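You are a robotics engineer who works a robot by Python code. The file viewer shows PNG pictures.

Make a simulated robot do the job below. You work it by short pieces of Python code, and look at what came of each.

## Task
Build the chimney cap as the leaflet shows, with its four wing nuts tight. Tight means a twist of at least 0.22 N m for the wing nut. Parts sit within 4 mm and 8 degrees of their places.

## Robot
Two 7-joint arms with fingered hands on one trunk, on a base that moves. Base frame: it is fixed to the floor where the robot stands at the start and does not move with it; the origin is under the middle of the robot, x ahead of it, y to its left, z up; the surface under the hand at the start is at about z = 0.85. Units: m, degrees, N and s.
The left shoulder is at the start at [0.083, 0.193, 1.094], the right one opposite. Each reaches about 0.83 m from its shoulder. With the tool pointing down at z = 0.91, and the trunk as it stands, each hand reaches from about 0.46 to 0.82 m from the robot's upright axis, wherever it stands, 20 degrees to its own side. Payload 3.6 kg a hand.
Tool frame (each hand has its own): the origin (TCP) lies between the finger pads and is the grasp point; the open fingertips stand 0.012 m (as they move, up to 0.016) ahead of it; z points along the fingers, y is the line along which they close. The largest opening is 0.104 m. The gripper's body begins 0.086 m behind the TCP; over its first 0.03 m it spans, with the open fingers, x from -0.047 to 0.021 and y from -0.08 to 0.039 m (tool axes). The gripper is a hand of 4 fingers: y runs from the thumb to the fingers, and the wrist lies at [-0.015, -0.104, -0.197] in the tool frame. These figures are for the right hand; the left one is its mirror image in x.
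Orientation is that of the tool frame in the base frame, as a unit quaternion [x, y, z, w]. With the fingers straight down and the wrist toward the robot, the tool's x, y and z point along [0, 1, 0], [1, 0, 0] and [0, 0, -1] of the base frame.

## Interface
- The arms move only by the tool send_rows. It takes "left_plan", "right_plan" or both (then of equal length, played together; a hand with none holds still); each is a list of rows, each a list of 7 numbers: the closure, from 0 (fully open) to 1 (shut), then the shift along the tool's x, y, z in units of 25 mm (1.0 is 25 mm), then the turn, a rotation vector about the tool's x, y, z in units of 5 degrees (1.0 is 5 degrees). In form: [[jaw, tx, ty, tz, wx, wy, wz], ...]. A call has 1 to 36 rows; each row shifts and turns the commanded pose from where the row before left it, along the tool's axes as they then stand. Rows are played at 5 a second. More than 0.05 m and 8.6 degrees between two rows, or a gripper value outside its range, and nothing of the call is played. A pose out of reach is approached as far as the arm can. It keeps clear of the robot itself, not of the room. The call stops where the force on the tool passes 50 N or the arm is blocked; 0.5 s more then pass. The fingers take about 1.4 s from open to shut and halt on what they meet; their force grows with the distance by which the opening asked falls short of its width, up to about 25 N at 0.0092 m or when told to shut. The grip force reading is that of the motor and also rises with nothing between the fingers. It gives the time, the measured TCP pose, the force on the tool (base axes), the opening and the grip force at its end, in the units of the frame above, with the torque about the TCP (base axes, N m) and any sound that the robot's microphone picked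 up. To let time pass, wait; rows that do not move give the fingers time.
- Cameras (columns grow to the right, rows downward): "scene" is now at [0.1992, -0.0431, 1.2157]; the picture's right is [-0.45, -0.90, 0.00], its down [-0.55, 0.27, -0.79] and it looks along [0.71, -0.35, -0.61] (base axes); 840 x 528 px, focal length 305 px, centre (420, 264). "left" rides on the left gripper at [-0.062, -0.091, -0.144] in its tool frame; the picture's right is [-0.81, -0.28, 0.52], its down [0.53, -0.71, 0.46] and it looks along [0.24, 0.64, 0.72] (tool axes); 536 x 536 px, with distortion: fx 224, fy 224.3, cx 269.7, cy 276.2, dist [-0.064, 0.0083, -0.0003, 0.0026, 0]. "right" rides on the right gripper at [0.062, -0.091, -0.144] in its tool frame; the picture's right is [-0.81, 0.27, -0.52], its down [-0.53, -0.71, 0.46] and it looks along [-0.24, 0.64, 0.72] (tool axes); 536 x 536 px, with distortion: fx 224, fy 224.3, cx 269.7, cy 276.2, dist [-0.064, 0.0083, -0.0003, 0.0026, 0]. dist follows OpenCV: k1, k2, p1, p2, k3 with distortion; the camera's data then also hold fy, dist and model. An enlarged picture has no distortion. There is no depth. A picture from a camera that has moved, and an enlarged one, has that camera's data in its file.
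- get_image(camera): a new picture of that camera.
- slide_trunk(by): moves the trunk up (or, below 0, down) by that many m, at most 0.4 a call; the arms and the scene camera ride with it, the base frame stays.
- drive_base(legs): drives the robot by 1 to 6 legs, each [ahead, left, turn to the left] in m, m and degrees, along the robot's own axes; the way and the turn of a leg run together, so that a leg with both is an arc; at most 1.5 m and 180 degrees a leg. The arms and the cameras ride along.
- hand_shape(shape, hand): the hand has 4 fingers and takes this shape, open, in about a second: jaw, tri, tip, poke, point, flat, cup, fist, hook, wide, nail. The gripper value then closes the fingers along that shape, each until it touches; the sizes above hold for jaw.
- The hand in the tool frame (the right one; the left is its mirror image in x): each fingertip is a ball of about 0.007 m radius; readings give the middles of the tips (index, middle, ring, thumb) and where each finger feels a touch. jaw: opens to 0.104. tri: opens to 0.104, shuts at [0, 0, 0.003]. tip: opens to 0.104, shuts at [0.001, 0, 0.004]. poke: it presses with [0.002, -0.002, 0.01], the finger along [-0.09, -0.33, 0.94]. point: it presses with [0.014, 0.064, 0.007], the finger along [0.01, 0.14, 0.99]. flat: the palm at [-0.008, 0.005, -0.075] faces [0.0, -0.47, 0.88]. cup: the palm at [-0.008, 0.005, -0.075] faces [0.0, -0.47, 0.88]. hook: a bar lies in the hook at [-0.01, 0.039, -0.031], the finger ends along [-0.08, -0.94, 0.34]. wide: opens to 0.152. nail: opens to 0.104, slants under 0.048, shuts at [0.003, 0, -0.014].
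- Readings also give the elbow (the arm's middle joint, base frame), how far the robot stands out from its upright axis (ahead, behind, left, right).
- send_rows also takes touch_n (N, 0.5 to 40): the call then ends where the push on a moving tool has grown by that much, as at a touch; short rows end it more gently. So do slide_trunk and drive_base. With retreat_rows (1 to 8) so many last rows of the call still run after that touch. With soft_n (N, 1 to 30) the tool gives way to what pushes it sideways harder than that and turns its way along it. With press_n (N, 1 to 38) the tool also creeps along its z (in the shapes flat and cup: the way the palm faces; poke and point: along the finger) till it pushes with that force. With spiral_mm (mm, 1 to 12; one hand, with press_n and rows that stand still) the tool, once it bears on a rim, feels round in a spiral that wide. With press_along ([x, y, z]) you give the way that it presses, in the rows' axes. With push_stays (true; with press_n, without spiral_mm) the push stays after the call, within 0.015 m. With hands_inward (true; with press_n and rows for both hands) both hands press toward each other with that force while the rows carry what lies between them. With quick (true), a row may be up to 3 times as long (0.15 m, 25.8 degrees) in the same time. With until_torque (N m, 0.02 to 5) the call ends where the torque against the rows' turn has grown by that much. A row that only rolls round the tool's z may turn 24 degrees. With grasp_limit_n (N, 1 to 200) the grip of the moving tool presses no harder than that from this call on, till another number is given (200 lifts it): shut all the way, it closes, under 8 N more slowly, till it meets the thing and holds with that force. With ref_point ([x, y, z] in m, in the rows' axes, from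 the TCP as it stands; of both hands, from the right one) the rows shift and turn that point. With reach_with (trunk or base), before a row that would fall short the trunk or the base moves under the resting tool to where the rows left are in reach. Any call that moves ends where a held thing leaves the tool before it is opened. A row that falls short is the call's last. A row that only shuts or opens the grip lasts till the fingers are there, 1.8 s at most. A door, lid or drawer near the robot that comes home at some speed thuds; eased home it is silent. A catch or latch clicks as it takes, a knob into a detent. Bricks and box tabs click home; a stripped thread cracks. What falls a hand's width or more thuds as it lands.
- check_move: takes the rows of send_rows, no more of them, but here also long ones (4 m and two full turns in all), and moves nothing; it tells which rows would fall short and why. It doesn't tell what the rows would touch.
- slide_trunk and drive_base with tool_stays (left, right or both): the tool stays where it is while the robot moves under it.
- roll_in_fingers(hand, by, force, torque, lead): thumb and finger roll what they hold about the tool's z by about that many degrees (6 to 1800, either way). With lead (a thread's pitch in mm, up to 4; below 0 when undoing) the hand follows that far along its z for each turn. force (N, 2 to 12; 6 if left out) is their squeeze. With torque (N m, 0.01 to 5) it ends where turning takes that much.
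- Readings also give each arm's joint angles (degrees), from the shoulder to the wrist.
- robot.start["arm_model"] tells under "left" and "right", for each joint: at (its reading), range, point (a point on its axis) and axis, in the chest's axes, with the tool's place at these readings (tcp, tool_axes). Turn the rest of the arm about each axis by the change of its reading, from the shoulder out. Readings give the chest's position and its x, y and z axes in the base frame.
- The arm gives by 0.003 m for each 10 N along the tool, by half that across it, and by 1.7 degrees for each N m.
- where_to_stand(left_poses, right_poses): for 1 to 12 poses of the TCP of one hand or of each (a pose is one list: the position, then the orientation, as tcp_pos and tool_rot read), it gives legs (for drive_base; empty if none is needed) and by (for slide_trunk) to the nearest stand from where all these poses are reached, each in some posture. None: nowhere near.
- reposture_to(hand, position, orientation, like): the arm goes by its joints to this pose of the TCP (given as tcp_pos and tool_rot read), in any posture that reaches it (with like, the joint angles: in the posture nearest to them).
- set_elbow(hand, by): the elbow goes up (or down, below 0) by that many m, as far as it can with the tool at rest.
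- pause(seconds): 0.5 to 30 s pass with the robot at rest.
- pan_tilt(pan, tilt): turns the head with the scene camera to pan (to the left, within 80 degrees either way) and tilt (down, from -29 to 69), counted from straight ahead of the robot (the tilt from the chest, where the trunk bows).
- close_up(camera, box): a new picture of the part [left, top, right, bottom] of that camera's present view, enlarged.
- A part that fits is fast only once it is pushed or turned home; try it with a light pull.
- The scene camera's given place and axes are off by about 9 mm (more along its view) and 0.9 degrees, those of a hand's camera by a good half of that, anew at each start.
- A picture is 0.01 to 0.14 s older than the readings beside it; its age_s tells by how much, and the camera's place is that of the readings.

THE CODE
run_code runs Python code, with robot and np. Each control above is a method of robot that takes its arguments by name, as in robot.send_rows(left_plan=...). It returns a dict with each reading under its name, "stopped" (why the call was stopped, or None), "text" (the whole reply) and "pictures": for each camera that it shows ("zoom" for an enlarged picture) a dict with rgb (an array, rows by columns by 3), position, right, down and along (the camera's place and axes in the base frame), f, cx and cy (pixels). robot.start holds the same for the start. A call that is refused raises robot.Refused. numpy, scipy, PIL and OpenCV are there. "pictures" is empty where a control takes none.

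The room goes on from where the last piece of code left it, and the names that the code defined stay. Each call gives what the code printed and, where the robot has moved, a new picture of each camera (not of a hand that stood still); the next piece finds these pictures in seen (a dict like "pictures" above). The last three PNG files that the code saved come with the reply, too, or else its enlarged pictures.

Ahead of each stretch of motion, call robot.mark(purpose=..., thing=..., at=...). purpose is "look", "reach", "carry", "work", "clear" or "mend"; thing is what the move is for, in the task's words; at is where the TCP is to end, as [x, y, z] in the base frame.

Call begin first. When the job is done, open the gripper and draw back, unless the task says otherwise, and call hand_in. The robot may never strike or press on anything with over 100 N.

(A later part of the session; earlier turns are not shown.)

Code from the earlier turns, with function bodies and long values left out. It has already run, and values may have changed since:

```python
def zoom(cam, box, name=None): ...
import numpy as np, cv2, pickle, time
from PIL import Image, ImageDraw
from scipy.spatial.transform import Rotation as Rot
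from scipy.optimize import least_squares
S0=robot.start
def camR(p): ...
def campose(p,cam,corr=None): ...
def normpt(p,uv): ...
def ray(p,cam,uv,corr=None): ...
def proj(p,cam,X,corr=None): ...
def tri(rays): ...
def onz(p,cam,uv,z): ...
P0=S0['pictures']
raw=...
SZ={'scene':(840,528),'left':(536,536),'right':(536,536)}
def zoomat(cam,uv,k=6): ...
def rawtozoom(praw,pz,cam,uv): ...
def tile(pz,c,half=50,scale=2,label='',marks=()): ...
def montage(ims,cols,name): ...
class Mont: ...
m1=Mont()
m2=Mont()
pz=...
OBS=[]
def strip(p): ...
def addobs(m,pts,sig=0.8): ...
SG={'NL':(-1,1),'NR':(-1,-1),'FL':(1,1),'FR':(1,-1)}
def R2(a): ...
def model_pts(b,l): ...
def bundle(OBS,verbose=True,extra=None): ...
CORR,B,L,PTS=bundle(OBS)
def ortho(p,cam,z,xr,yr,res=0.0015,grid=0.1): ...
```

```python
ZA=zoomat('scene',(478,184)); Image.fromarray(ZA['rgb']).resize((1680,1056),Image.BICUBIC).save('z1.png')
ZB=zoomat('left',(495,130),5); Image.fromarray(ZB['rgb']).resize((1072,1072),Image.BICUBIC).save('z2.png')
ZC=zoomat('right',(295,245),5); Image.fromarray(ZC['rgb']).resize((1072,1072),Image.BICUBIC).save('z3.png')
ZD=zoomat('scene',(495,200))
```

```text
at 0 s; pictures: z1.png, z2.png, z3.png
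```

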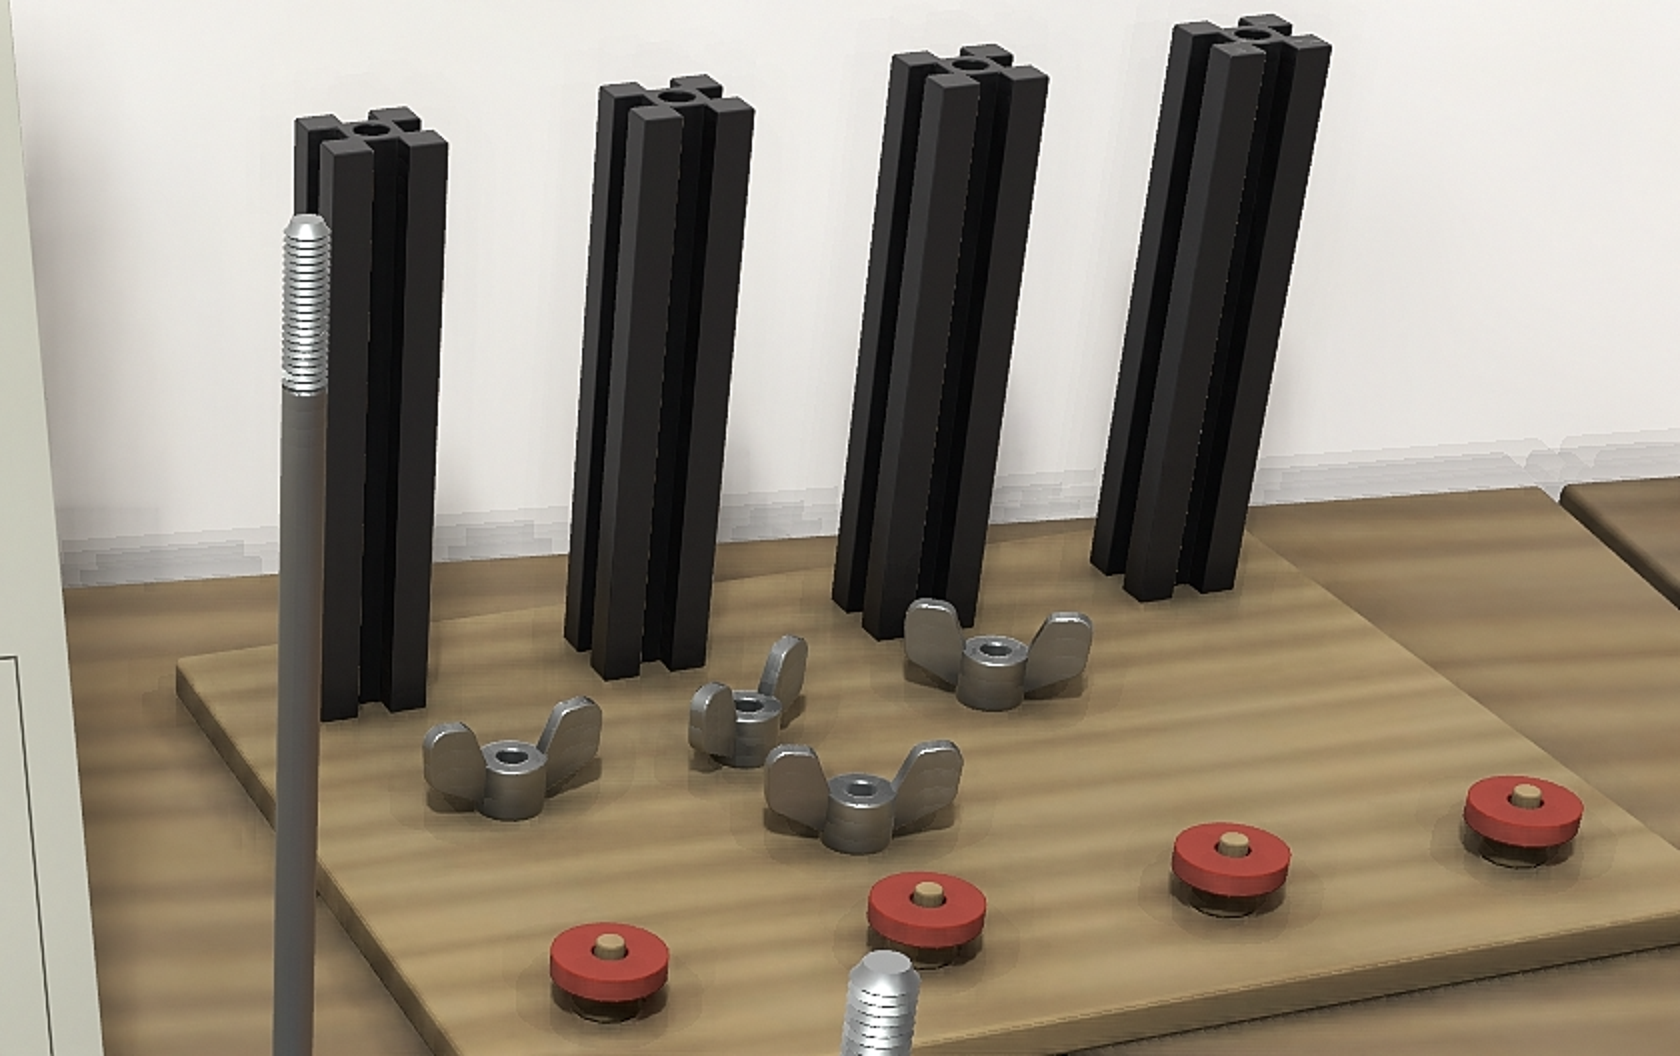

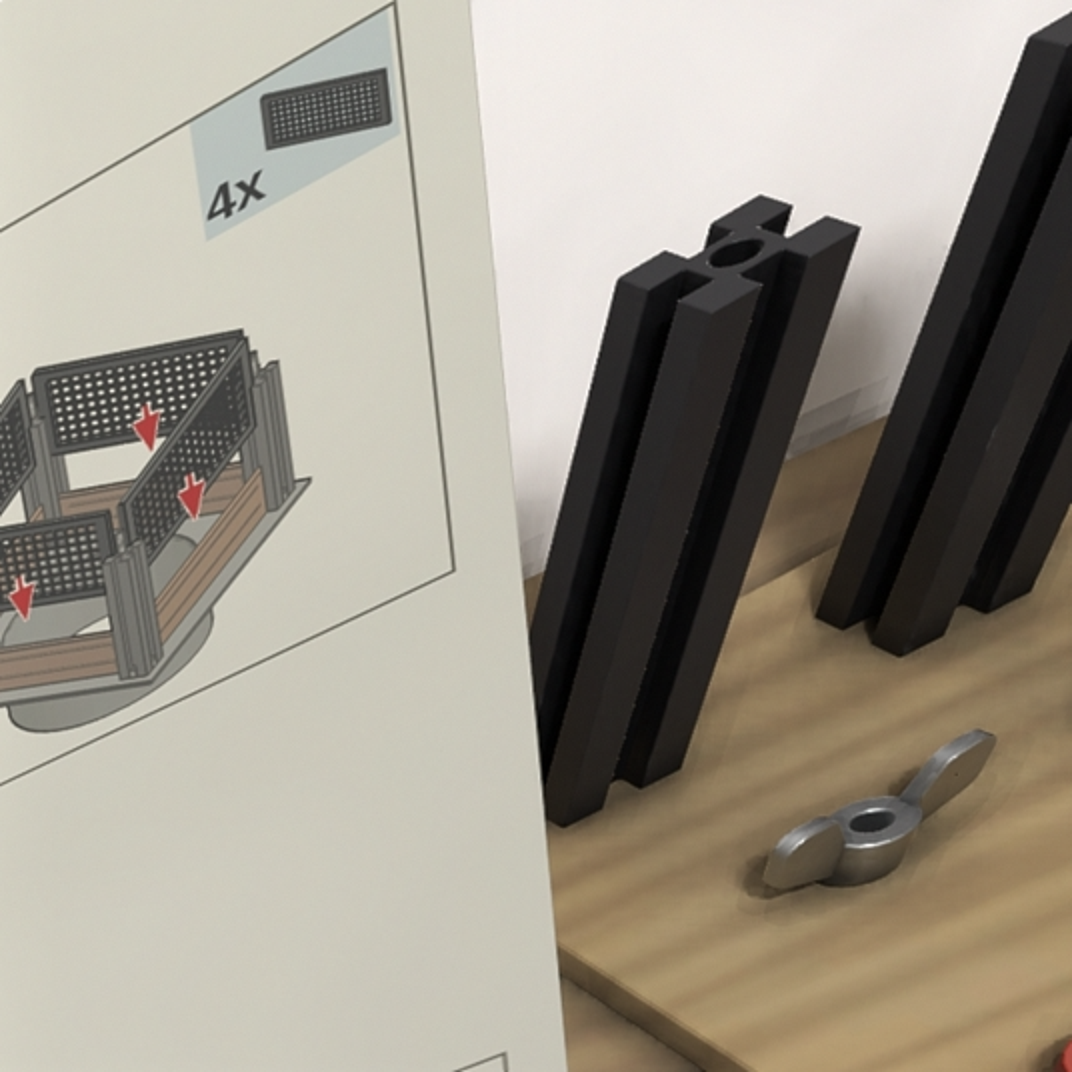

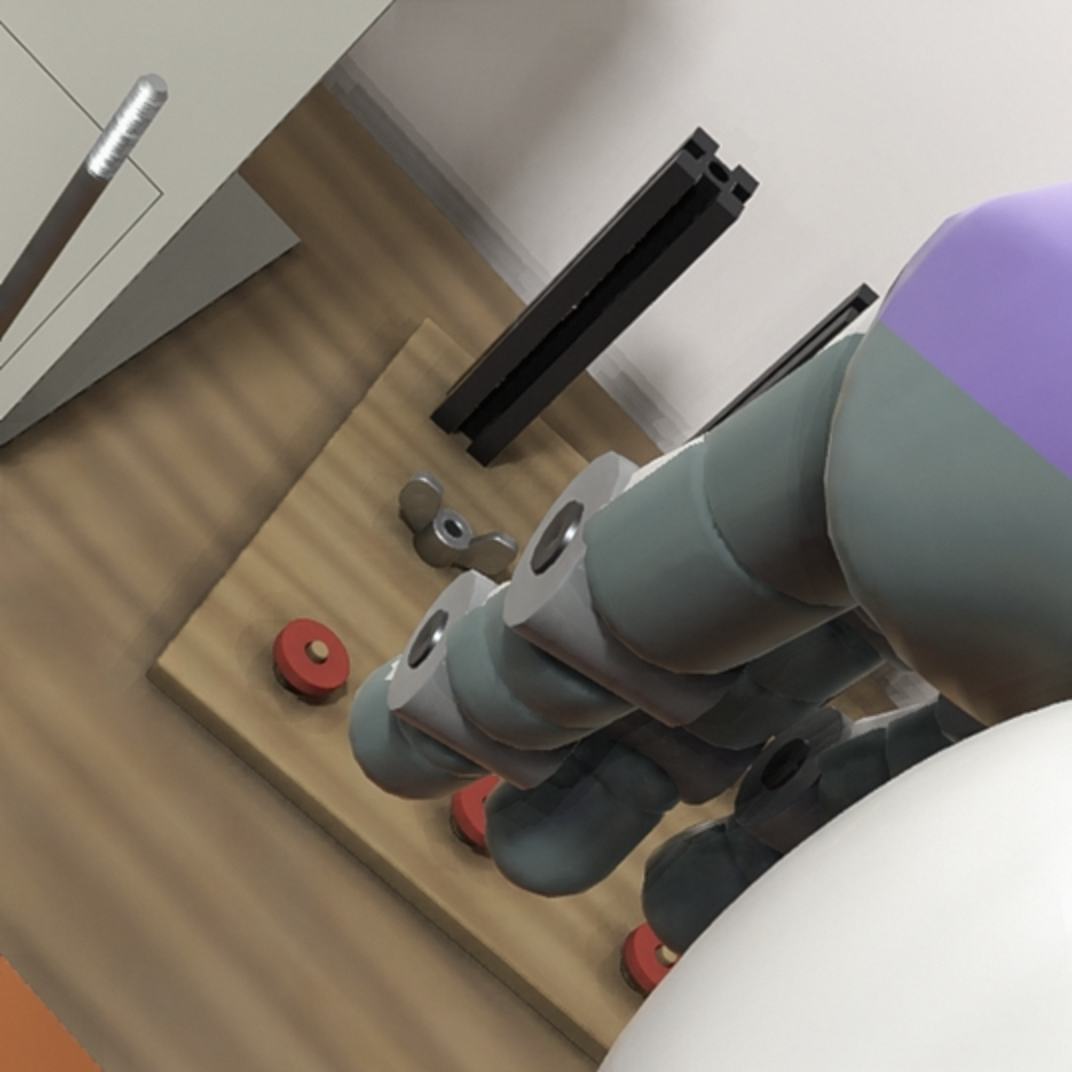

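```python
def h2(uv): return (np.array(uv,float)+0.5)/2-0.5
def ob(name,cam,pz,uv,sig=0.8): OBS.append((name,cam,strip(pz),np.array(uv,float),sig))
for n,a,b,c in [('p1top',(371,130),(736,252),(717,174)),('n1top',(511,757),(872,822),(452,526)),('w1peg',(610,941),None,(318,651)),('p1bNR',(426,708),(682,769),(486,467)),('p1bNL',None,(563,828),(431,417)),('p2bNL',(607,681),(900,657),None)]:
    if a: ob(n,'scene',ZA,h2(a))
    if b: ob(n,'left',ZB,h2(b))
    if c: ob(n,'right',ZC,h2(c))
CORR,B,L,PTS=bundle(OBS)
for k in ['p1top','n1top','w1peg','p1bNR','p1bNL','p2bNL']: print(k,PTS[k])
zt=PTS['p1top'][2]; zb=PTS['p1bNR'][2]
for c,cs in [((371,130),[(295,119),(334,145),(449,138),(408,107)]),((677,97),[(599,87),(644,113),(755,103),(707,75)]),((970,65),[(892,55),(946,80),(1050,73),(995,45)]),((1252,34),[(1173,25),(1233,49),(1333,42),(1273,14)])]:
    q=np.array([onz(ZA,'scene',h2(u),zt) for u in cs])
    print(onz(ZA,'scene',h2(c),zt),q.mean(0),[ (round(1000*np.linalg.norm(q[i]-q[(i+1)%4]),1), round(np.degrees(np.arctan2(*(q[(i+1)%4]-q[i])[1::-1])),1)) for i in range(4)])
for a,b in [((607,681),(704,666)),((879,641),(975,626)),((1143,602),(1235,588))]:
    a=onz(ZA,'scene',h2(a),zb);b=onz(ZA,'scene',h2(b),zb);print(a,b,np.linalg.norm(a-b),np.degrees(np.arctan2(*(b-a)[1::-1])))
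for u in [(511,757),(749,706),(860,789),(996,650)]: print('nut',onz(ZA,'scene',h2(u),PTS['n1top'][2]))
for u in [(610,941),(928,889),(1234,839),(1526,792)]: print('peg',onz(ZA,'scene',h2(u),PTS['w1peg'][2]))
```

```text
tNL/s:0.5 tNL/r:0.7 tNL/l:0.3 tNR/s:1.2 tNR/r:0.4 tFL/s:0.8 tFL/r:1.8 tFL/l:0.8 tFR/s:0.7 tFR/r:2.0 cNL/s:0.9 cNL/r:0.6 cNL/l:0.9 cNR/s:0.4 cNR/r:0.6 cFL/s:1.6 cFL/l:0.8 cFR/s:0.8 cFR/r:1.0 lNL/s:1.4 lNL/r:0.8 lNR/s:0.2 lNR/r:0.6 lFL/s:0.8 lFL/r:0.7 hNL/s:0.3 hNL/r:0.5 hNR/s:0.9 hNR/r:0.7 hFL/s:0.7 hFL/r:0.0 leafTL/s:0.2 leafTL/r:0.5 leafTL/l:0.6 leafTR/s:0.4 leafTR/r:0.4 leafTR/l:0.0 leafBL/s:0.2 leafBL/r:0.7 leafBL/l:0.3 p1top/s:0.5 p1top/l:0.5 p1top/r:1.2 n1top/s:0.5 n1top/l:0.2 n1top/r:0.7 w1peg/s:0.6 w1peg/r:1.1 p1bNR/s:0.4 p1bNR/l:0.2 p1bNR/r:0.7 p1bNL/l:0.3 p1bNL/r:0.4 p2bNL/s:0.3 p2bNL/l:0.2
scene [ 1.9927 -2.3085  8.2974] [-0.2379 -0.5868  0.2504] sd [1.7307 2.2547 2.4854] [0.032  0.1673 0.1299]
left [-1.2059  0.4045 -1.3073] [-0.5514  0.0802  0.6235] sd [2.1505 1.6662 2.6897] [0.117  0.1027 0.1567]
right [-0.4467  0.7013  1.1923] [-0.2126  0.0828 -0.1867] sd [1.6941 1.9358 2.5321] [0.1124 0.1001 0.1539]
B [ 0.5324 -0.1502 -0.2342  0.189   0.2281  0.92    1.0605] -13.418376631385165 [2.6502 1.6435 3.6815 1.7211 2.0802 4.1759 3.1311]
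L [ 0.3889 -0.4151 -0.3612  0.2623  0.8863] -20.69310715293298
p1top [ 0.8405 -0.4074  0.9845]
n1top [ 0.7802 -0.4095  0.8767]
w1peg [ 0.7019 -0.3842  0.8795]
p1bNR [ 0.8272 -0.4171  0.8656]
p1bNL [ 0.8313 -0.3941  0.8657]
p2bNL [ 0.8214 -0.4587  0.865 ]
[ 0.8409 -0.4074  0.9845] [ 0.8424 -0.4083  0.9845] [(np.float64(17.6), np.float64(177.3)), (np.float64(22.8), np.float64(-107.2)), (np.float64(20.7), np.float64(-6.7)), (np.float64(23.7), np.float64(80.6))]
[ 0.8304 -0.4713  0.9845] [ 0.8319 -0.4721  0.9845] [(np.float64(18.4), np.float64(177.0)), (np.float64(23.3), np.float64(-102.2)), (np.float64(19.8), np.float64(-4.5)), (np.float64(23.7), np.float64(81.4))]
[ 0.8202 -0.5352  0.9845] [ 0.8212 -0.536   0.9845] [(np.float64(18.8), np.float64(179.5)), (np.float64(22.1), np.float64(-105.9)), (np.float64(20.6), np.float64(-4.5)), (np.float64(23.1), np.float64(79.2))]
[ 0.8101 -0.5992  0.9845] [ 0.8109 -0.6001  0.9845] [(np.float64(19.0), np.float64(-179.5)), (np.float64(22.0), np.float64(-105.4)), (np.float64(21.3), np.float64(-5.6)), (np.float64(23.7), np.float64(81.2))]
[ 0.8205 -0.4582  0.8656] [ 0.8172 -0.4809  0.8656] 0.022932004650040094 -98.30716341188652
[ 0.8102 -0.522   0.8656] [ 0.8068 -0.5454  0.8656] 0.023600246602887964 -98.14816773923008
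[ 0.7999 -0.5863  0.8656] [ 0.7964 -0.6094  0.8656] 0.023363945880356455 -98.60122815768524
nut [ 0.7798 -0.4093  0.8767]
nut [ 0.7773 -0.4649  0.8767]
nut [ 0.736  -0.4637  0.8767]
nut [ 0.7758 -0.5262  0.8767]
peg [ 0.7023 -0.3843  0.8795]
peg [ 0.6919 -0.4479  0.8795]
peg [ 0.6816 -0.5117  0.8795]
peg [ 0.671  -0.575   0.8795]
at 0 s; pictures: none, as the robot has not moved
```

```python
zoom('right',[0,270,266,536],'z1.png')
zoom('scene',[480,330,840,528],'z2.png')
ortho(P0['scene'],'scene',0.0,(-0.3,1.1),(-1.3,0.5),res=0.002).save('o1.png')
def Rdown(yaw):  # fingers down, tool y at yaw (deg) in the base frame
    a=np.radians(yaw); y=np.array([np.cos(a),np.sin(a),0]); z=np.array([0,0,-1.]); return np.array([np.cross(y,z),y,z]).T
def pose7(p,R): return [float(v) for v in np.r_[p,Rot.from_matrix(R).as_quat()]]
POST=[np.array(v) for v in [(0.8407,-0.4074),(0.8304,-0.4713),(0.8202,-0.5352),(0.8101,-0.5992)]]
ps=[pose7(np.r_[q,0.97],Rdown(-9)) for q in POST]+[pose7(np.r_[PTS['t'+k][:2],z],Rdown(-13.4)) for k in SG for z in (1.03,1.18)]
print(robot.where_to_stand(right_poses=ps)['text'])
```

```text
legs: None
by: None
at 0 s; pictures: scene, z1.png, z2.png, o1.png
```

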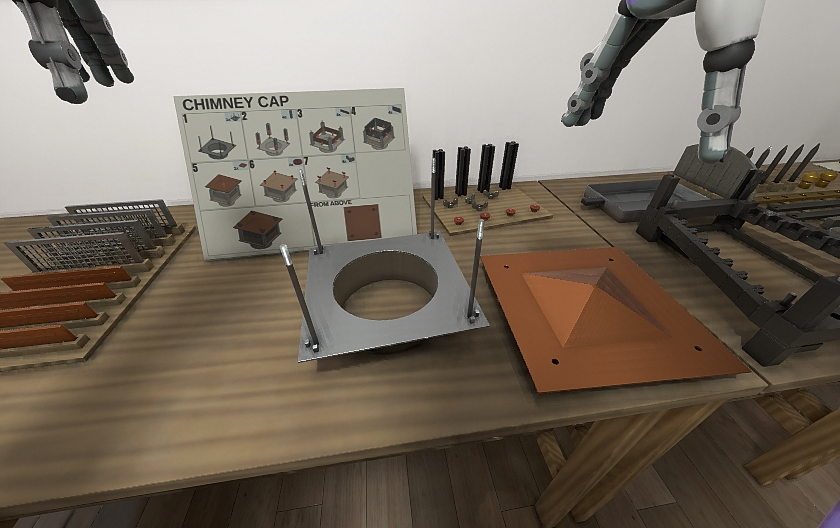

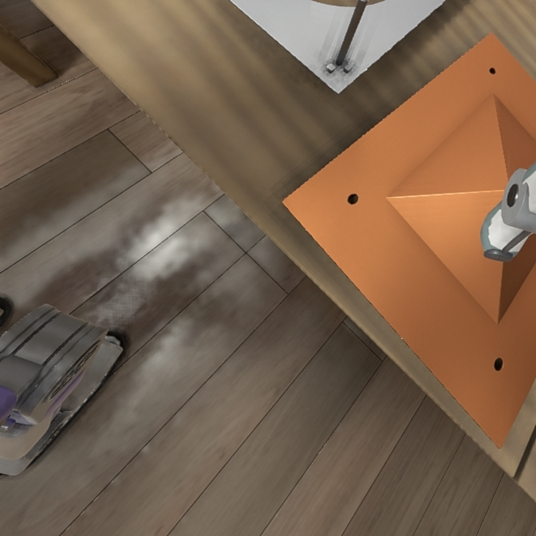

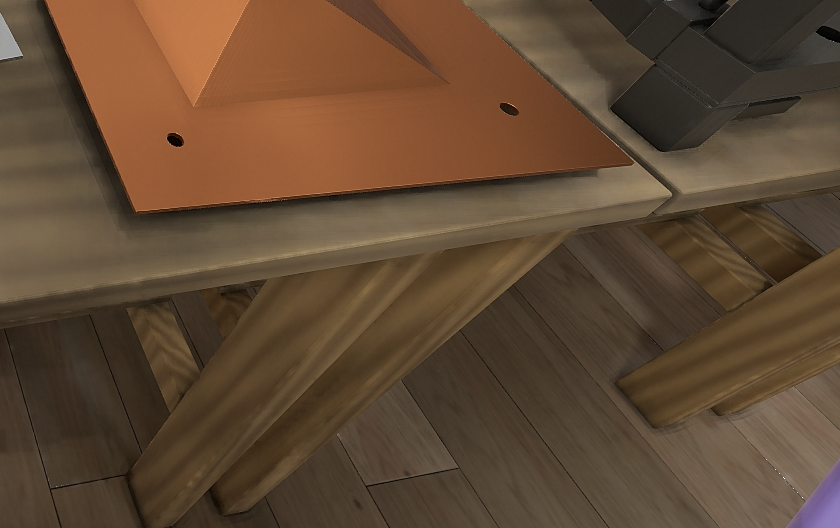

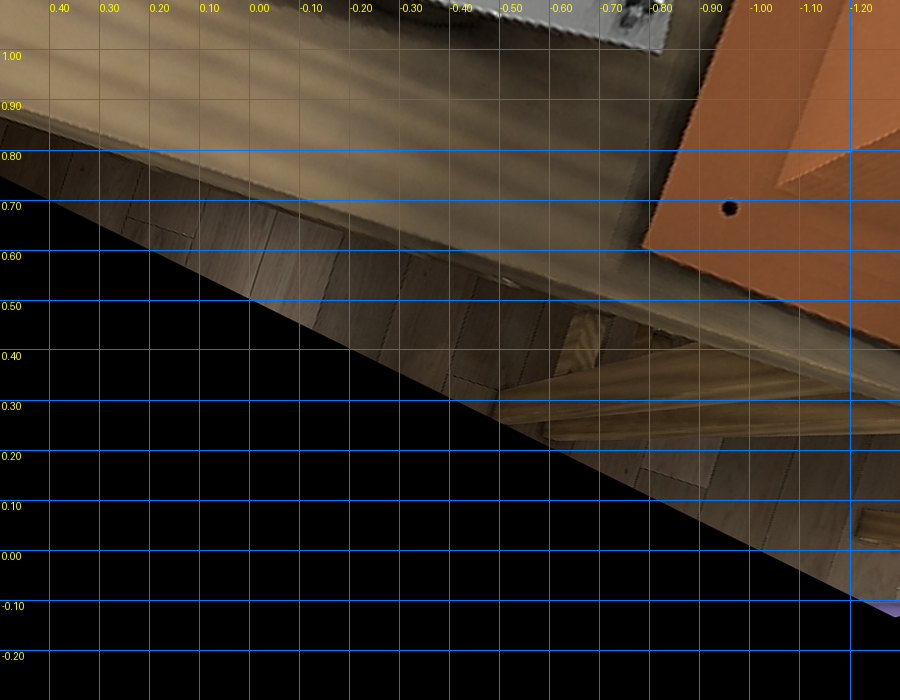

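```python
AM=S0['arm_model']
def fk_chest(hand,q,full=False):
    m=AM[hand]; R=np.eye(3); t=np.zeros(3); pts=[];axs=[]
    for i in range(7):
        a=np.array(m['axis'][i]); a=a/np.linalg.norm(a); p=np.array(m['point'][i])
        pts.append(R@p+t); axs.append(R@a)
        Ri=Rot.from_rotvec(a*np.radians(q[i]-m['at'][i])).as_matrix()
        t=t+R@(p-Ri@p); R=R@Ri
    T=R@np.array(m['tcp'])+t; Rt=R@np.array(m['tool_axes']).T
    return (T,Rt,np.array(pts),np.array(axs)) if full else (T,Rt)
def chest_of(r): return np.array(r['chest position']),np.array(r['chest axes']).T
def fk(hand,q,ch):
    T,R,pts,axs=fk_chest(hand,q,True); return ch[0]+ch[1]@T, ch[1]@R, ch[0]+pts@ch[1].T, axs@ch[1].T
print(fk('right',S0['right_joint angles'],chest_of(S0))[:3])
def ik(hand,p,R,ch,q0,margin=3,iters=60,center=0.0):
    rg=np.array(AM[hand]['range']); lo=rg[:,0]+margin; hi=rg[:,1]-margin
    q=np.clip(np.array(q0,float),lo,hi)
    for it in range(iters):
        T,Rt,pts,axs=fk(hand,q,ch)
        e=np.r_[p-T,0.25*Rot.from_matrix(R@Rt.T).as_rotvec()]
        if np.linalg.norm(e)<3e-4 and (center==0 or it>12): break
        J=np.r_[np.cross(axs,T-pts).T,0.25*axs.T]
        act=np.ones(7)
        for _ in range(3):
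            Ja=J*act; Jp=Ja.T@np.linalg.inv(Ja@Ja.T+2e-4*np.eye(6))
            dq=Jp@e
            if center and it<12:
                g=-((q-(lo+hi)/2)/((hi-lo)/2))**5*center*act; dq=dq+g-Jp@(Ja@g)
            dq=np.degrees(dq); dq*=min(1,25/max(np.abs(dq).max(),1e-9))
            bad=((q<=lo+1e-6)&(dq<0))|((q>=hi-1e-6)&(dq>0))
            if not bad.any(): break
            act[bad]=0
        q=np.clip(q+dq,lo,hi)
    T,Rt,pts,axs=fk(hand,q,ch)
    return q,np.linalg.norm(np.r_[p-T,0.25*Rot.from_matrix(R@Rt.T).as_rotvec()])
P=fk('right',S0['right_joint angles'],chest_of(S0))[2]
print(np.linalg.norm(P[3]-P[1]),np.linalg.norm(P[5]-P[3]),np.linalg.norm(P[6]-P[5]))
def wts(**k):
    r=robot.where_to_stand(**k); return r['legs'],r['by']
for i,q in enumerate(POST): print('post',i,wts(right_poses=[pose7(np.r_[q,0.97],Rdown(-9))]))
print('all posts',wts(right_poses=[pose7(np.r_[q,z],Rdown(-9)) for q in POST for z in (0.97,1.1)]))
for k in SG: print(k,wts(right_poses=[pose7(np.r_[PTS['t'+k][:2],z],Rdown(-13.4)) for z in (1.03,1.18)]),wts(left_poses=[pose7(np.r_[PTS['t'+k][:2],z],Rdown(-13.4)) for z in (1.03,1.18)]))
```

```text
(array([ 0.369 , -0.3197,  1.1407]), array([[ 0.0005,  1.    ,  0.0012],
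       [ 1.    , -0.0005,  0.0006],
       [ 0.0006,  0.0012, -1.    ]]), array([[ 0.0824, -0.1243,  1.0938],
       [ 0.0824, -0.1923,  1.0938],
       [ 0.0679, -0.2807,  1.121 ],
       [ 0.0556, -0.4844,  1.2041],
       [ 0.1279, -0.4512,  1.259 ],
       [ 0.2643, -0.3349,  1.3377],
       [ 0.2974, -0.3349,  1.2938]]))
0.3134038654886115 0.2894108279964137 0.05501090130645124
post 0 ([[0.225, 0.0, 0.0]], 0.0)
post 1 ([[0.225, -0.075, 0.0]], 0.0)
post 2 ([[0.225, -0.15, 0.0]], 0.0)
post 3 ([[0.225, -0.15, 0.0]], 0.0)
all posts ([[0.3, -0.075, 0.0]], 0.1)
NL ([], 0.0) ([], 0.0)
NR ([], 0.0) ([], 0.1)
FL ([[0.075, 0.075, 0.0]], 0.0) ([[0.075, -0.075, 0.0]], 0.1)
FR ([], 0.1) ([[0.15, -0.15, 0.0]], 0.0)
at 0 s; pictures: scene
```

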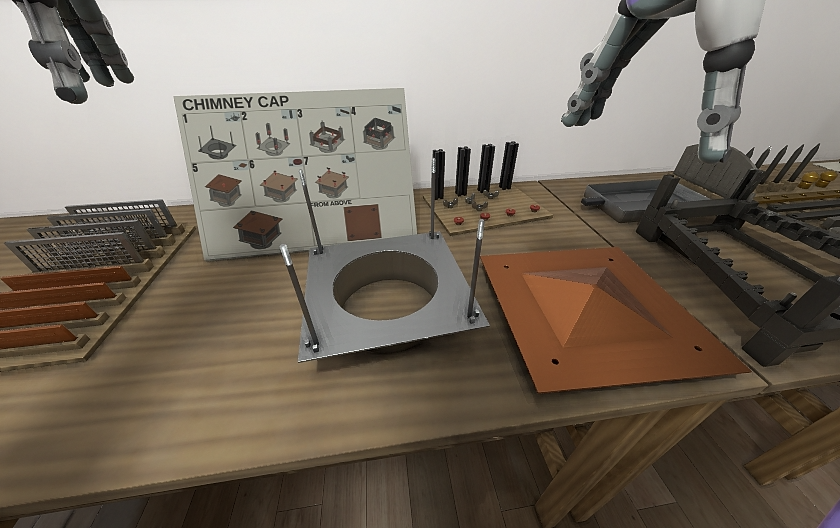

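```python
def Rz(d): return Rot.from_euler('z',d,degrees=True).as_matrix()
TA=-17.0
def nt(n,t): return R2(np.radians(TA))@np.array([n,t])
def tont(p): return R2(-np.radians(TA))@np.array(p[:2])
CH0=chest_of(S0); rb=S0['robot x, y, heading']
CHrel=(Rz(-rb[2])@(CH0[0]-np.array([rb[0],rb[1],0])),Rz(-rb[2])@CH0[1])
def chest_at(xy,h,rel=None):
    rel=rel or CHrel
    return (np.r_[xy,0]+Rz(h)@rel[0],Rz(h)@rel[1])
rng=np.random.default_rng(0)
def reach(hand,p,R,ch,seeds=None,margin=3):
    for q0 in (seeds or [S0[hand+'_joint angles'],[100,60,0,80,-60,90,-100] if hand=='right' else [100,60,0,80,60,-90,100]]):
        q,e=ik(hand,np.array(p),R,ch,q0,margin,iters=40)
        if e<1e-3: return q
    return None
t0=time.time()
for n,t,h in [(0.17,-0.1,-17),(0.2,-0.1,-17),(0.17,-0.05,-17),(0.2,-0.03,-17),(0.17,-0.15,-17),(0.17,-0.1,0),(0.17,-0.1,-35),(0.2,0,-35)]:
    ch=chest_at(nt(n,t),h); s=f'{n,t,h} '
    for i,q in enumerate(POST): s+=f'p{i}:'+''.join('Y' if all(reach('right',np.r_[q,z],Rdown(-9+y),ch) is not None for z in (0.97,1.05)) else '.' for y in (-90,0,90))+' '
    for k in SG: s+=k+':'+''.join('Y' if all(reach('right',np.r_[PTS['t'+k][:2],z],Rdown(-13.4+y),ch) is not None for z in (1.03,1.18)) else '.' for y in (-90,0,90,180))+' '
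    print(s)
print(time.time()-t0)
```

```text
(0.17, -0.1, -17) p0:.Y. p1:.Y. p2:... p3:... NL:.YY. NR:..Y. FL:.Y.. FR:.Y.. 
(0.2, -0.1, -17) p0:.Y. p1:.Y. p2:.Y. p3:... NL:..Y. NR:..Y. FL:.Y.. FR:.Y.. 
(0.17, -0.05, -17) p0:.Y. p1:... p2:... p3:... NL:.YYY NR:..Y. FL:.Y.. FR:.Y.. 
(0.2, -0.03, -17) p0:.Y. p1:.Y. p2:... p3:... NL:..Y. NR:.... FL:.Y.. FR:.Y.. 
(0.17, -0.15, -17) p0:... p1:... p2:... p3:... NL:..Y. NR:.YY. FL:.... FR:.Y.. 
(0.17, -0.1, 0) p0:.Y. p1:.Y. p2:.Y. p3:... NL:..YY NR:...Y FL:.Y.. FR:.Y.. 
(0.17, -0.1, -35) p0:... p1:... p2:... p3:... NL:.... NR:.Y.. FL:.... FR:.Y.. 
(0.2, 0, -35) p0:... p1:... p2:... p3:... NL:.YY. NR:.... FL:.Y.. FR:.Y.. 
27.391457080841064
at 0 s; pictures: none, as the robot has not moved
```

```python
for e in (2,10,20,30,60,90,120,144):
    q=list(S0['right_joint angles']); q[3]=e; P=fk('right',q,CH0)[2]; print(e,round(np.linalg.norm(P[5]-P[1]),3),end='; ')
print()
def Rinc(yaw,phi):  # tool y horizontal at yaw; fingers tipped by phi about tool y (phi>0: z goes toward +x of the upright tool)
    return Rdown(yaw)@Rot.from_euler('y',phi,degrees=True).as_matrix()
print(Rinc(-90,45))
# fast analytic-ish screening: wrist distance
def wristd(hand,p,R,ch):
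    w=np.array(p)+R@np.array([-0.015 if hand=='right' else 0.015,-0.104,-0.197]); sh=ch[0]+ch[1]@np.array([0.02,-0.1926 if hand=='right' else 0.1926,0])
    return np.linalg.norm(w-sh)
for phi in (0,45,70):
  for n,t,h in [(0.12,-0.05,-17),(0.17,-0.05,-17),(0.17,-0.1,-17),(0.17,-0.1,0),(0.2,-0.13,-17)]:
    ch=chest_at(nt(n,t),h); s=f'{phi} {n,t,h} '
    for i,q in enumerate(POST): s+=f'p{i}:'+'/'.join('%2.0f'%(100*wristd('right',np.r_[q,0.97],Rinc(-9+y,phi),ch)) for y in (-90,0))+' '
    for k in SG: s+=k+':'+'/'.join('%2.0f'%(100*wristd('right',np.r_[PTS['t'+k][:2],1.1],Rinc(-13.4+y,phi),ch)) for y in (-90,0,90))+' '
    print(s)
```

```text
2 0.601; 10 0.603; 20 0.601; 30 0.595; 60 0.549; 90 0.466; 120 0.351; 144 0.242; 
[[ 0.7071  0.      0.7071]
 [ 0.     -1.      0.    ]
 [ 0.7071  0.     -0.7071]]
0 (0.12, -0.05, -17) p0:72/63 p1:71/63 p2:71/64 p3:72/66 NL:54/41/42 NR:41/29/35 FL:65/52/56 FR:55/43/52 
0 (0.17, -0.05, -17) p0:67/58 p1:67/58 p2:66/59 p3:67/61 NL:52/39/39 NR:38/27/31 FL:62/48/52 FR:51/39/47 
0 (0.17, -0.1, -17) p0:69/58 p1:68/58 p2:67/59 p3:67/60 NL:57/44/42 NR:42/30/32 FL:66/52/55 FR:54/41/48 
0 (0.17, -0.1, 0) p0:63/53 p1:62/53 p2:61/54 p3:62/56 NL:52/40/37 NR:37/26/28 FL:60/47/49 FR:48/36/43 
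0 (0.2, -0.13, -17) p0:67/56 p1:66/56 p2:65/56 p3:65/57 NL:58/46/43 NR:43/31/32 FL:67/53/54 FR:53/40/46 
45 (0.12, -0.05, -17) p0:58/64 p1:58/66 p2:58/68 p3:58/71 NL:47/28/49 NR:30/21/44 FL:55/42/66 FR:42/38/62 
45 (0.17, -0.05, -17) p0:54/59 p1:53/61 p2:53/63 p3:53/66 NL:46/25/45 NR:29/18/39 FL:52/38/62 FR:38/33/58 
45 (0.17, -0.1, -17) p0:56/59 p1:54/60 p2:53/62 p3:53/65 NL:51/29/48 NR:33/18/41 FL:57/41/64 FR:42/34/58 
45 (0.17, -0.1, 0) p0:49/53 p1:48/55 p2:47/58 p3:48/61 NL:48/25/42 NR:30/15/35 FL:52/35/58 FR:36/29/53 
45 (0.2, -0.13, -17) p0:54/56 p1:52/57 p2:51/58 p3:51/61 NL:54/31/48 NR:36/18/39 FL:58/41/63 FR:43/32/56 
70 (0.12, -0.05, -17) p0:55/65 p1:54/67 p2:54/70 p3:55/73 NL:44/22/52 NR:26/18/46 FL:51/38/69 FR:37/36/65 
70 (0.17, -0.05, -17) p0:50/60 p1:49/63 p2:49/65 p3:50/69 NL:44/19/47 NR:26/14/42 FL:49/34/64 FR:34/31/60 
70 (0.17, -0.1, -17) p0:52/60 p1:51/62 p2:50/64 p3:50/67 NL:49/23/50 NR:31/13/43 FL:54/37/67 FR:38/31/61 
70 (0.17, -0.1, 0) p0:46/55 p1:45/57 p2:44/60 p3:44/63 NL:46/18/44 NR:28/ 9/37 FL:49/31/60 FR:32/26/55 
70 (0.2, -0.13, -17) p0:51/57 p1:49/58 p2:48/60 p3:47/63 NL:52/25/50 NR:33/11/41 FL:56/36/65 FR:39/29/59
at 0 s; pictures: none, as the robot has not moved
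```

```python
Z={}
for hand in ('left','right'):
    T,Rt,pts,axs=fk_chest(hand,np.zeros(7),True); Z[hand]=(T,Rt,pts,axs)
    print(hand);print(np.round(pts,4));print(np.round(axs,3));print(T);print(np.round(Rt,3))
import scipy; print(scipy.__version__)
```

```text
left
[[ 0.02    0.1246  0.    ]
 [ 0.02    0.1926  0.    ]
 [ 0.02    0.1926 -0.0937]
 [ 0.0492  0.1926 -0.312 ]
 [ 0.02    0.1926 -0.4041]
 [ 0.0201  0.1926 -0.6   ]
 [ 0.02    0.1926 -0.655 ]]
[[ 0. -1.  0.]
 [ 1.  0.  0.]
 [-0. -0.  1.]
 [-0. -1. -0.]
 [-0. -0.  1.]
 [-0. -1. -0.]
 [-0. -0.  1.]]
[-0.0152  0.1776 -0.8204]
[[ 0.     0.799 -0.602]
 [ 1.     0.     0.   ]
 [ 0.    -0.602 -0.799]]
right
[[ 0.02   -0.1246  0.    ]
 [ 0.02   -0.1926  0.    ]
 [ 0.02   -0.1926 -0.0936]
 [ 0.0492 -0.1926 -0.312 ]
 [ 0.02   -0.1926 -0.4042]
 [ 0.02   -0.1926 -0.6   ]
 [ 0.02   -0.1926 -0.655 ]]
[[ 0. -1.  0.]
 [-1.  0.  0.]
 [ 0. -0. -1.]
 [-0. -1.  0.]
 [ 0. -0. -1.]
 [-0. -1.  0.]
 [ 0.  0. -1.]]
[-0.0152 -0.1775 -0.8203]
[[ 0.     0.799 -0.602]
 [ 1.    -0.     0.   ]
 [-0.    -0.602 -0.799]]
1.16.1
at 0 s; pictures: none, as the robot has not moved
```

```python
PSI=np.radians(np.arange(0,360,4))
_q4=np.linspace(11,150,600)
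def _v(q4):
    a=np.radians(q4); E=np.array([0.0292,0,-0.312]); f=np.array([-0.0292,0,-0.288])
    return E+Rot.from_euler('y',-a).apply(f)
_d=np.array([np.linalg.norm(_v(a)) for a in _q4])
def ikall(hand,p,R,ch):
    s=-1 if hand=='right' else 1
    T0,R0,pts,_=Z[hand]; Sh=pts[1]; W0=pts[5]
    pc=ch[1].T@(np.array(p)-ch[0]); Rc=ch[1].T@R; Rall=Rc@R0.T
    W=pc-Rall@(T0-W0)-Sh; d=np.linalg.norm(W)
    if d>_d[0] or d<_d[-1]: return None
    q4=np.interp(d,_d[::-1],_q4[::-1]); v=_v(q4); u=W/d; vv=v/np.linalg.norm(v)
    ax=np.cross(vv,u); Ra=Rot.from_rotvec(ax/np.linalg.norm(ax)*np.arccos(np.clip(vv@u,-1,1)))
    Rs=Rot.from_rotvec(PSI[:,None]*u)*Ra
    e=Rs.as_euler('YXZ',degrees=True)
    Rw=(Rs*Rot.from_euler('y',-q4,degrees=True)).inv()*Rot.from_matrix(Rall)
    w=Rw.as_euler('ZYZ',degrees=True)
    wr=lambda a:(a+180)%360-180
    out=[]
    for E in (e,np.c_[wr(e[:,0]+180),wr(180-e[:,1]),wr(e[:,2]+180)]):
        for Wv in (w,np.c_[wr(w[:,0]+180),-w[:,1],wr(w[:,2]+180)]):
            out.append(np.c_[-E[:,0],s*E[:,1],s*E[:,2],np.full(len(E),q4),s*Wv[:,0],-Wv[:,1],s*Wv[:,2]])
    Q=np.concatenate(out); rg=np.array(AM[hand]['range'])
    mg=np.minimum(Q-rg[:,0],rg[:,1]-Q); mg[:,3]=np.minimum(mg[:,3],q4-20)
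    el=np.tile((ch[0]+(Sh+Rs.apply([0.0292,0,-0.312]))@ch[1].T),(4,1))
    return Q,mg.min(1),el
def best(hand,p,R,ch,branch=None):
    r=ikall(hand,p,R,ch)
    if r is None: return -99,None
    Q,m,el=r; m=m.copy()
    if branch: m[np.sign(Q[:,5])!=branch]=-99
    i=np.argmax(m); return m[i],Q[i]
import warnings; warnings.filterwarnings('ignore')
print(best('right',S0['right_tcp_pos'],Rdown(0),CH0),best('left',S0['left_tcp_pos'],Rdown(0),CH0))
NUT=[np.array(v) for v in [(0.780,-0.4094),(0.7773,-0.4649),(0.736,-0.4637),(0.7758,-0.5262)]]
def rel(dz,bow,x): return (np.array([x,0,1.1047+dz]),Rot.from_euler('y',bow,degrees=True).as_matrix())
for nm,rl in [('now',CHrel),('+.1',rel(0.1,20,0.05))]:
  for n,t,h in [(0.15,-0.09,0),(0.17,-0.1,0),(0.17,-0.15,0),(0.17,-0.15,10),(0.15,-0.15,10),(0.15,-0.2,20),(0.2,-0.13,-10)]:
    ch=chest_at(nt(n,t),h,rl); s=f'{nm} {n,t,h} '
    f=lambda P,R:'%3.0f'%max(-9,min(best('right',p,R,ch,1)[0] for p in P))
    s+='posts'+''.join(f([np.r_[q,z] for z in (0.97,1.05)],Rdown(-9)) for q in POST)+' nuts'+''.join(f([np.r_[q,0.88]],Rdown(-9)) for q in NUT)
    for k in SG: s+=' |'+k+''.join(f([np.r_[PTS['t'+k][:2],z] for z in (1.03,1.18)],Rdown(-13.4+y)) for y in (-90,0,90))
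    print(s)
```

```text
(np.float64(20.644991481699805), array([ 65.7956, 124.5627,   1.238 , 123.355 , 118.2614, -69.0741,  29.708 ])) (np.float64(18.94639595240031), array([149.5791,  23.1447, -77.2194,  76.498 ,  78.6329, -96.0536,  51.6809]))
now (0.15, -0.09, 0) posts 23 18 23 13 nuts 44 37 42 27 |NL -9  1 17 |NR -9 -9  1 |FL -9 11 13 |FR -9  9 16
now (0.17, -0.1, 0) posts 28 21 20 26 nuts 44 41 44 32 |NL -9  1 20 |NR -9 -9 -2 |FL -9 10 11 |FR -9  8 14
now (0.17, -0.15, 0) posts 30 25 19 22 nuts 43 45 42 38 |NL -9  0 17 |NR -9 -0  2 |FL -9 11 13 |FR -8  8 12
now (0.17, -0.15, 10) posts 33 27 23 28 nuts 41 44 37 37 |NL -9 -0 22 |NR -9 -4 -4 |FL -9  9  7 |FR -9  8 16
now (0.15, -0.15, 10) posts 30 24 25 31 nuts 43 43 42 36 |NL -9  0 20 |NR -9 -3 -1 |FL -9 10 10 |FR -9  8 16
now (0.15, -0.2, 20) posts 31 29 28 34 nuts 42 43 37 44 |NL -9  0 22 |NR -9 -1 -2 |FL -9  8  7 |FR -9 11 17
now (0.2, -0.13, -10) posts 31 26 18 15 nuts 43 44 43 39 |NL -9 -1 16 |NR -9 -0  2 |FL -9  9 13 |FR -9 10 13
+.1 (0.15, -0.09, 0) posts 27 18 25 16 nuts 41 40 40 27 |NL  3 16 17 |NR  4 -9 -4 |FL -9 26 23 |FR  8 17 26
+.1 (0.17, -0.1, 0) posts 34 26 20 29 nuts 39 42 37 34 |NL  2 15 17 |NR  6 -9 -9 |FL -9 24 20 |FR  8 14 23
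+.1 (0.17, -0.15, 0) posts 37 30 21 23 nuts 38 42 35 40 |NL -8 10 19 |NR  5 -5 -2 |FL -9 21 21 |FR  8 21 21
+.1 (0.17, -0.15, 10) posts 41 34 25 30 nuts 35 38 32 43 |NL  0 15 19 |NR  6 -9 -9 |FL -9 23 15 |FR  7 13 20
+.1 (0.15, -0.15, 10) posts 37 30 26 33 nuts 38 40 35 39 |NL  0 15 21 |NR  5 -9 -6 |FL -9 25 18 |FR  6 16 21
+.1 (0.15, -0.2, 20) posts 43 37 29 36 nuts 35 38 32 42 |NL -2 15 23 |NR  5 -9 -9 |FL -9 23 14 |FR  4 16 21
+.1 (0.2, -0.13, -10) posts 37 30 21 15 nuts 38 40 36 40 |NL -9  1 19 |NR  6 -5 -2 |FL -9 13 22 |FR  8 21 23
at 0 s; pictures: none, as the robot has not moved
```

```python
ST={'r':S0}
def upd(r):
    if r and 'right_tcp_pos' in r and 'left_tcp_pos' in r: ST['r']=r
    elif r:
        d=dict(ST['r']); d.update({k:v for k,v in r.items()}); ST['r']=d
    return r
def cur(hand):
    r=ST['r']; return np.array(r[hand+'_tcp_pos'],float),Rot.from_quat(r[hand+'_tool_rot']).as_matrix()
def rows_from(p0,R0,poses,jaws):
    rows=[]
    for (p,R),j in zip(poses,jaws):
        rows.append([float(j)]+[float(v) for v in np.r_[R0.T@(np.array(p)-p0)/0.025,np.degrees(Rot.from_matrix(R0.T@R).as_rotvec())/5]]); p0,R0=np.array(p),R
    return rows
def to_robot(p,R,xy,h):
    b=ST['r']['robot x, y, heading']; Q=Rz(b[2]-h)
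    return Q@(np.array(p)-np.r_[xy,0])+np.array([b[0],b[1],0]),Q@R
def chk(hand,poses,stand=None):
    if stand is not None: poses=[to_robot(p,R,*stand) for p,R in poses]
    rows=rows_from(*cur(hand),poses,[0.5]*len(poses))
    return robot.check_move(**{hand+'_plan':rows})
ROD={k:PTS['t'+k][:2] for k in SG}
st=(nt(0.16,-0.12),3)
print(st)
for k,y in (('FR',0),('FL',0),('FL',90),('NL',90),('NR',90),('NR',0)):
    ps=[(np.r_[POST[3],1.05],Rdown(-9)),(np.r_[POST[3],0.97],Rdown(-9)),(np.r_[POST[3]+[-.03,.03],1.05],Rdown(-9)),(np.r_[ROD[k]+[0.03,-0.05],1.18],Rdown(-13.4+y)),(np.r_[ROD[k],1.18],Rdown(-13.4+y)),(np.r_[ROD[k],1.03],Rdown(-13.4+y))]
    r=chk('right',ps,st); print(k,y,r['text'])
print(r.keys())
```

```text
(array([ 0.1179, -0.1615]), 3)
FR 0 every row is in reach
right fingertips at the last pose, as now bent (base frame): [[0.533, -0.136, 1.027], [0.529, -0.152, 1.026], [0.524, -0.168, 1.03], [0.419, -0.108, 1.028]]
FL 0 right hand would fall short: row 4, 5, 6 (row 4: joint 2 at its end (1 is at the shoulder); short by 0.14 m and 1.0 degrees; another posture of the arm reaches the last pose; with reach_with the robot looks for a place from which the rows are in reach)
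right fingertips at the last pose, as now bent (base frame): [[0.586, 0.046, 1.027], [0.582, 0.029, 1.026], [0.578, 0.013, 1.03], [0.472, 0.073, 1.028]]
FL 90 right hand would fall short: row 4, 5, 6 (row 4: joint 7 at its end (1 is at the shoulder); short by 0.259 m and 48.0 degrees; another posture of the arm reaches the last pose; with reach_with the robot looks for a place from which the rows are in reach)
right fingertips at the last pose, as now bent (base frame): [[0.539, 0.114, 1.027], [0.556, 0.11, 1.026], [0.572, 0.105, 1.03], [0.512, 0.0, 1.028]]
NL 90 right hand would fall short: row 4, 5, 6 (row 4: the arm would meet the robot's body; short by 0.044 m and 6.0 degrees; another posture of the arm reaches the last pose; with reach_with the robot looks for a place from which the rows are in reach)
right fingertips at the last pose, as now bent (base frame): [[0.358, 0.167, 1.027], [0.375, 0.163, 1.026], [0.391, 0.158, 1.03], [0.331, 0.053, 1.028]]
NR 90 every row is in reach
right fingertips at the last pose, as now bent (base frame): [[0.305, -0.014, 1.027], [0.321, -0.018, 1.026], [0.338, -0.023, 1.03], [0.277, -0.128, 1.028]]
NR 0 right hand would fall short: row 4, 5, 6 (row 4: the arm would meet the robot's body; short by 0.077 m and 0.0 degrees; no clear posture reaches the last pose from here; it does with the base -0.1 m ahead and 0.0 to the left; it does with the tool turned by [8.0, 29.0, 0.0] degrees about the base axes; with reach_with the robot looks for a place from which the rows are in reach)
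right fingertips at the last pose, as now bent (base frame): [[0.351, -0.082, 1.027], [0.348, -0.099, 1.026], [0.343, -0.115, 1.03], [0.237, -0.055, 1.028]]
dict_keys(['stopped', 'text', 'right hand would fall short', 'right fingertips at the last pose, as now bent (base frame)', 'pictures'])
at 0 s; pictures: scene
```

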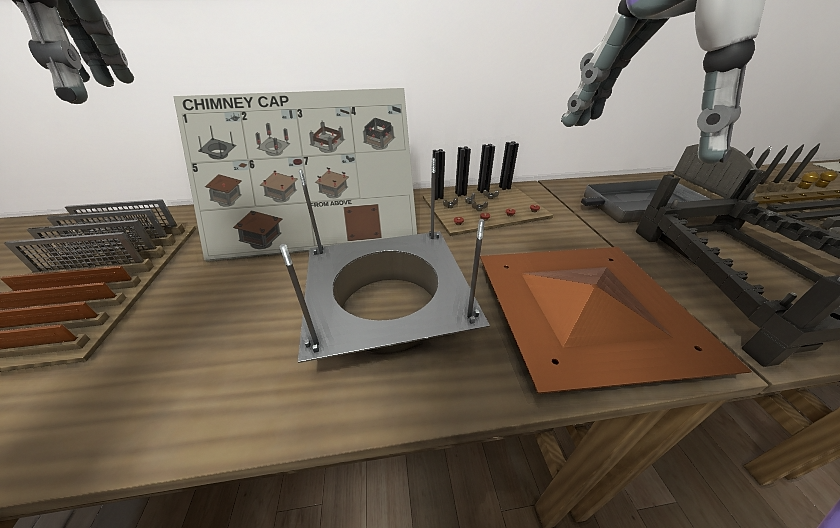

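```python
def show(r,hands=('right',)):
    print('stopped:',r.get('stopped'),'clock',r.get('clock'),'base',r.get('robot x, y, heading'),'chest',r.get('chest position'))
    for h in hands:
        if h+'_tcp_pos' not in r: continue
        R=Rot.from_quat(r[h+'_tool_rot']).as_matrix()
        print(h,'p',r[h+'_tcp_pos'],'yaw %.1f'%np.degrees(np.arctan2(R[1,1],R[0,1])),'z',np.round(R[:,2],3),'F',r.get(h+'_ft_force'),'T',r.get(h+'_torque'),'w',r.get(h+'_width'),'grip',r.get(h+'_finger_force'),'q',r.get(h+'_joint angles'))
robot.mark(purpose='reach',thing='posts',at=[0.37,-0.32,1.14])
r=upd(robot.slide_trunk(by=0.1,tool_stays='both')); print(r['text'])
```

```text
clock: 2.5
left_tcp_pos: [0.594, 0.066, 1.175]
left_tool_rot: [0.707, 0.707, -0.001, -0.001]
left_ft_force: [0.9, 0.2, -0.3]
left_torque: [-0.04, 0.01, 0.02]
left_width: 0.1036
left_finger_force: 0.0
left_shape: jaw
left_fingertips: [[-0.0064, 0.0585, 0.0028], [0.0111, 0.0593, 0.0039], [0.0283, 0.0597, -0.0002], [-0.0004, -0.059, 0.0021]]
left_joint angles: [111.5, 18.6, -48.8, 87.2, 47.8, -107.9, 47.0]
left_elbow: [0.3651, 0.2719, 1.1958]
right_tcp_pos: [0.3704, -0.3204, 1.1396]
right_tool_rot: [0.708, 0.707, 0.0, 0.0]
right_ft_force: [-0.2, -0.2, -0.1]
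right_torque: [-0.01, 0.02, -0.01]
right_width: 0.1038
right_finger_force: 0.1
right_shape: jaw
right_fingertips: [[0.0055, 0.0579, 0.003], [-0.0103, 0.0591, 0.0039], [-0.028, 0.0588, 0.0], [0.0005, -0.0586, 0.0019]]
right_joint angles: [76.3, 100.1, -20.8, 135.1, -87.9, 78.2, -138.1]
right_elbow: [0.0459, -0.5011, 1.2435]
trunk travel left (down, up): [-0.425, 0.111]
robot x, y, heading: [-0.0024, 0.0032, -0.1]
stands out: [0.671, 0.26, 0.348, 0.574]
chest position: [0.0463, -0.0011, 1.2046]
chest axes: [[0.9008, 0.0, -0.4343], [0.0, 1.0, 0.0], [0.4343, 0.0, 0.9008]]
head pan, tilt: [-26.5, 37.5]
at 3 s; pictures: scene
```

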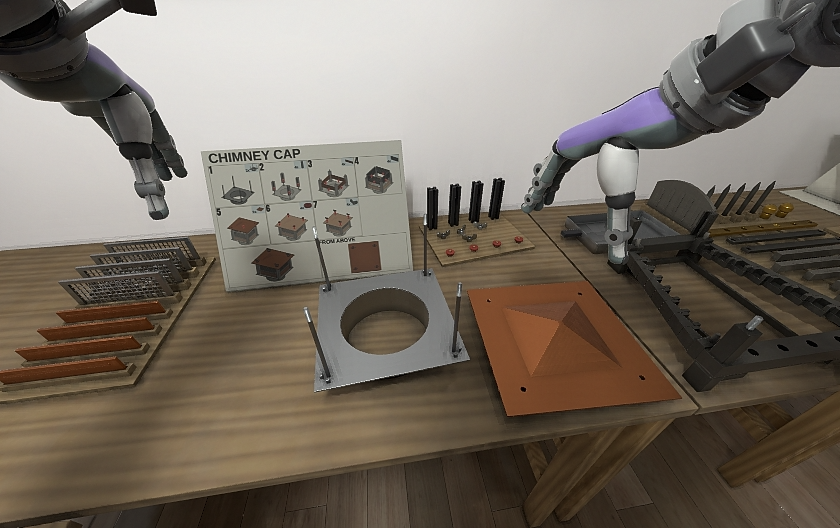

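```python
def raw_pic(cam): return robot.get_image(camera=cam)['pictures'][cam]
def look_pts(cams,names,pts=None,fname='m1.png',half=50,scale=2,cols=5,mark=True):
    pts=pts or PTS; m=Mont(half,scale,cols)
    for cam in cams:
        pr=raw_pic(cam); W,H=SZ[cam]
        for k in names:
            uv=proj(pr,cam,pts[k]); o,R=campose(pr,cam)
            if not(3<uv[0]<W-3 and 3<uv[1]<H-3) or (pts[k]-o)@R[:,2]<0.02: continue
            pz=zoomat(cam,uv); c=proj(pz,cam,pts[k]); m.add(k+' '+cam,cam,pz,c,[c] if mark else [])
    m.save(fname); return m
print(strip(seen['scene']))
m1=look_pts(['scene'],['tNL','tNR','tFL','tFR','cNL','cNR','cFL','cFR','lNL','lNR','lFL','lFR','hNL','hNR','hFL','hFR','leafTL','leafTR','leafBL','p1top','n1top','w1peg'])
```

```text
{'position': array([ 0.1723, -0.0431,  1.3209]), 'right': array([-0.4456, -0.8952,  0.    ]), 'down': array([-0.5449,  0.2712, -0.7934]), 'along': array([ 0.7103, -0.3536, -0.6087]), 'f': 304.6, 'cx': 420.0, 'cy': 264.0, 'age_s': 0.026}
at 3 s; pictures: m1.png
```

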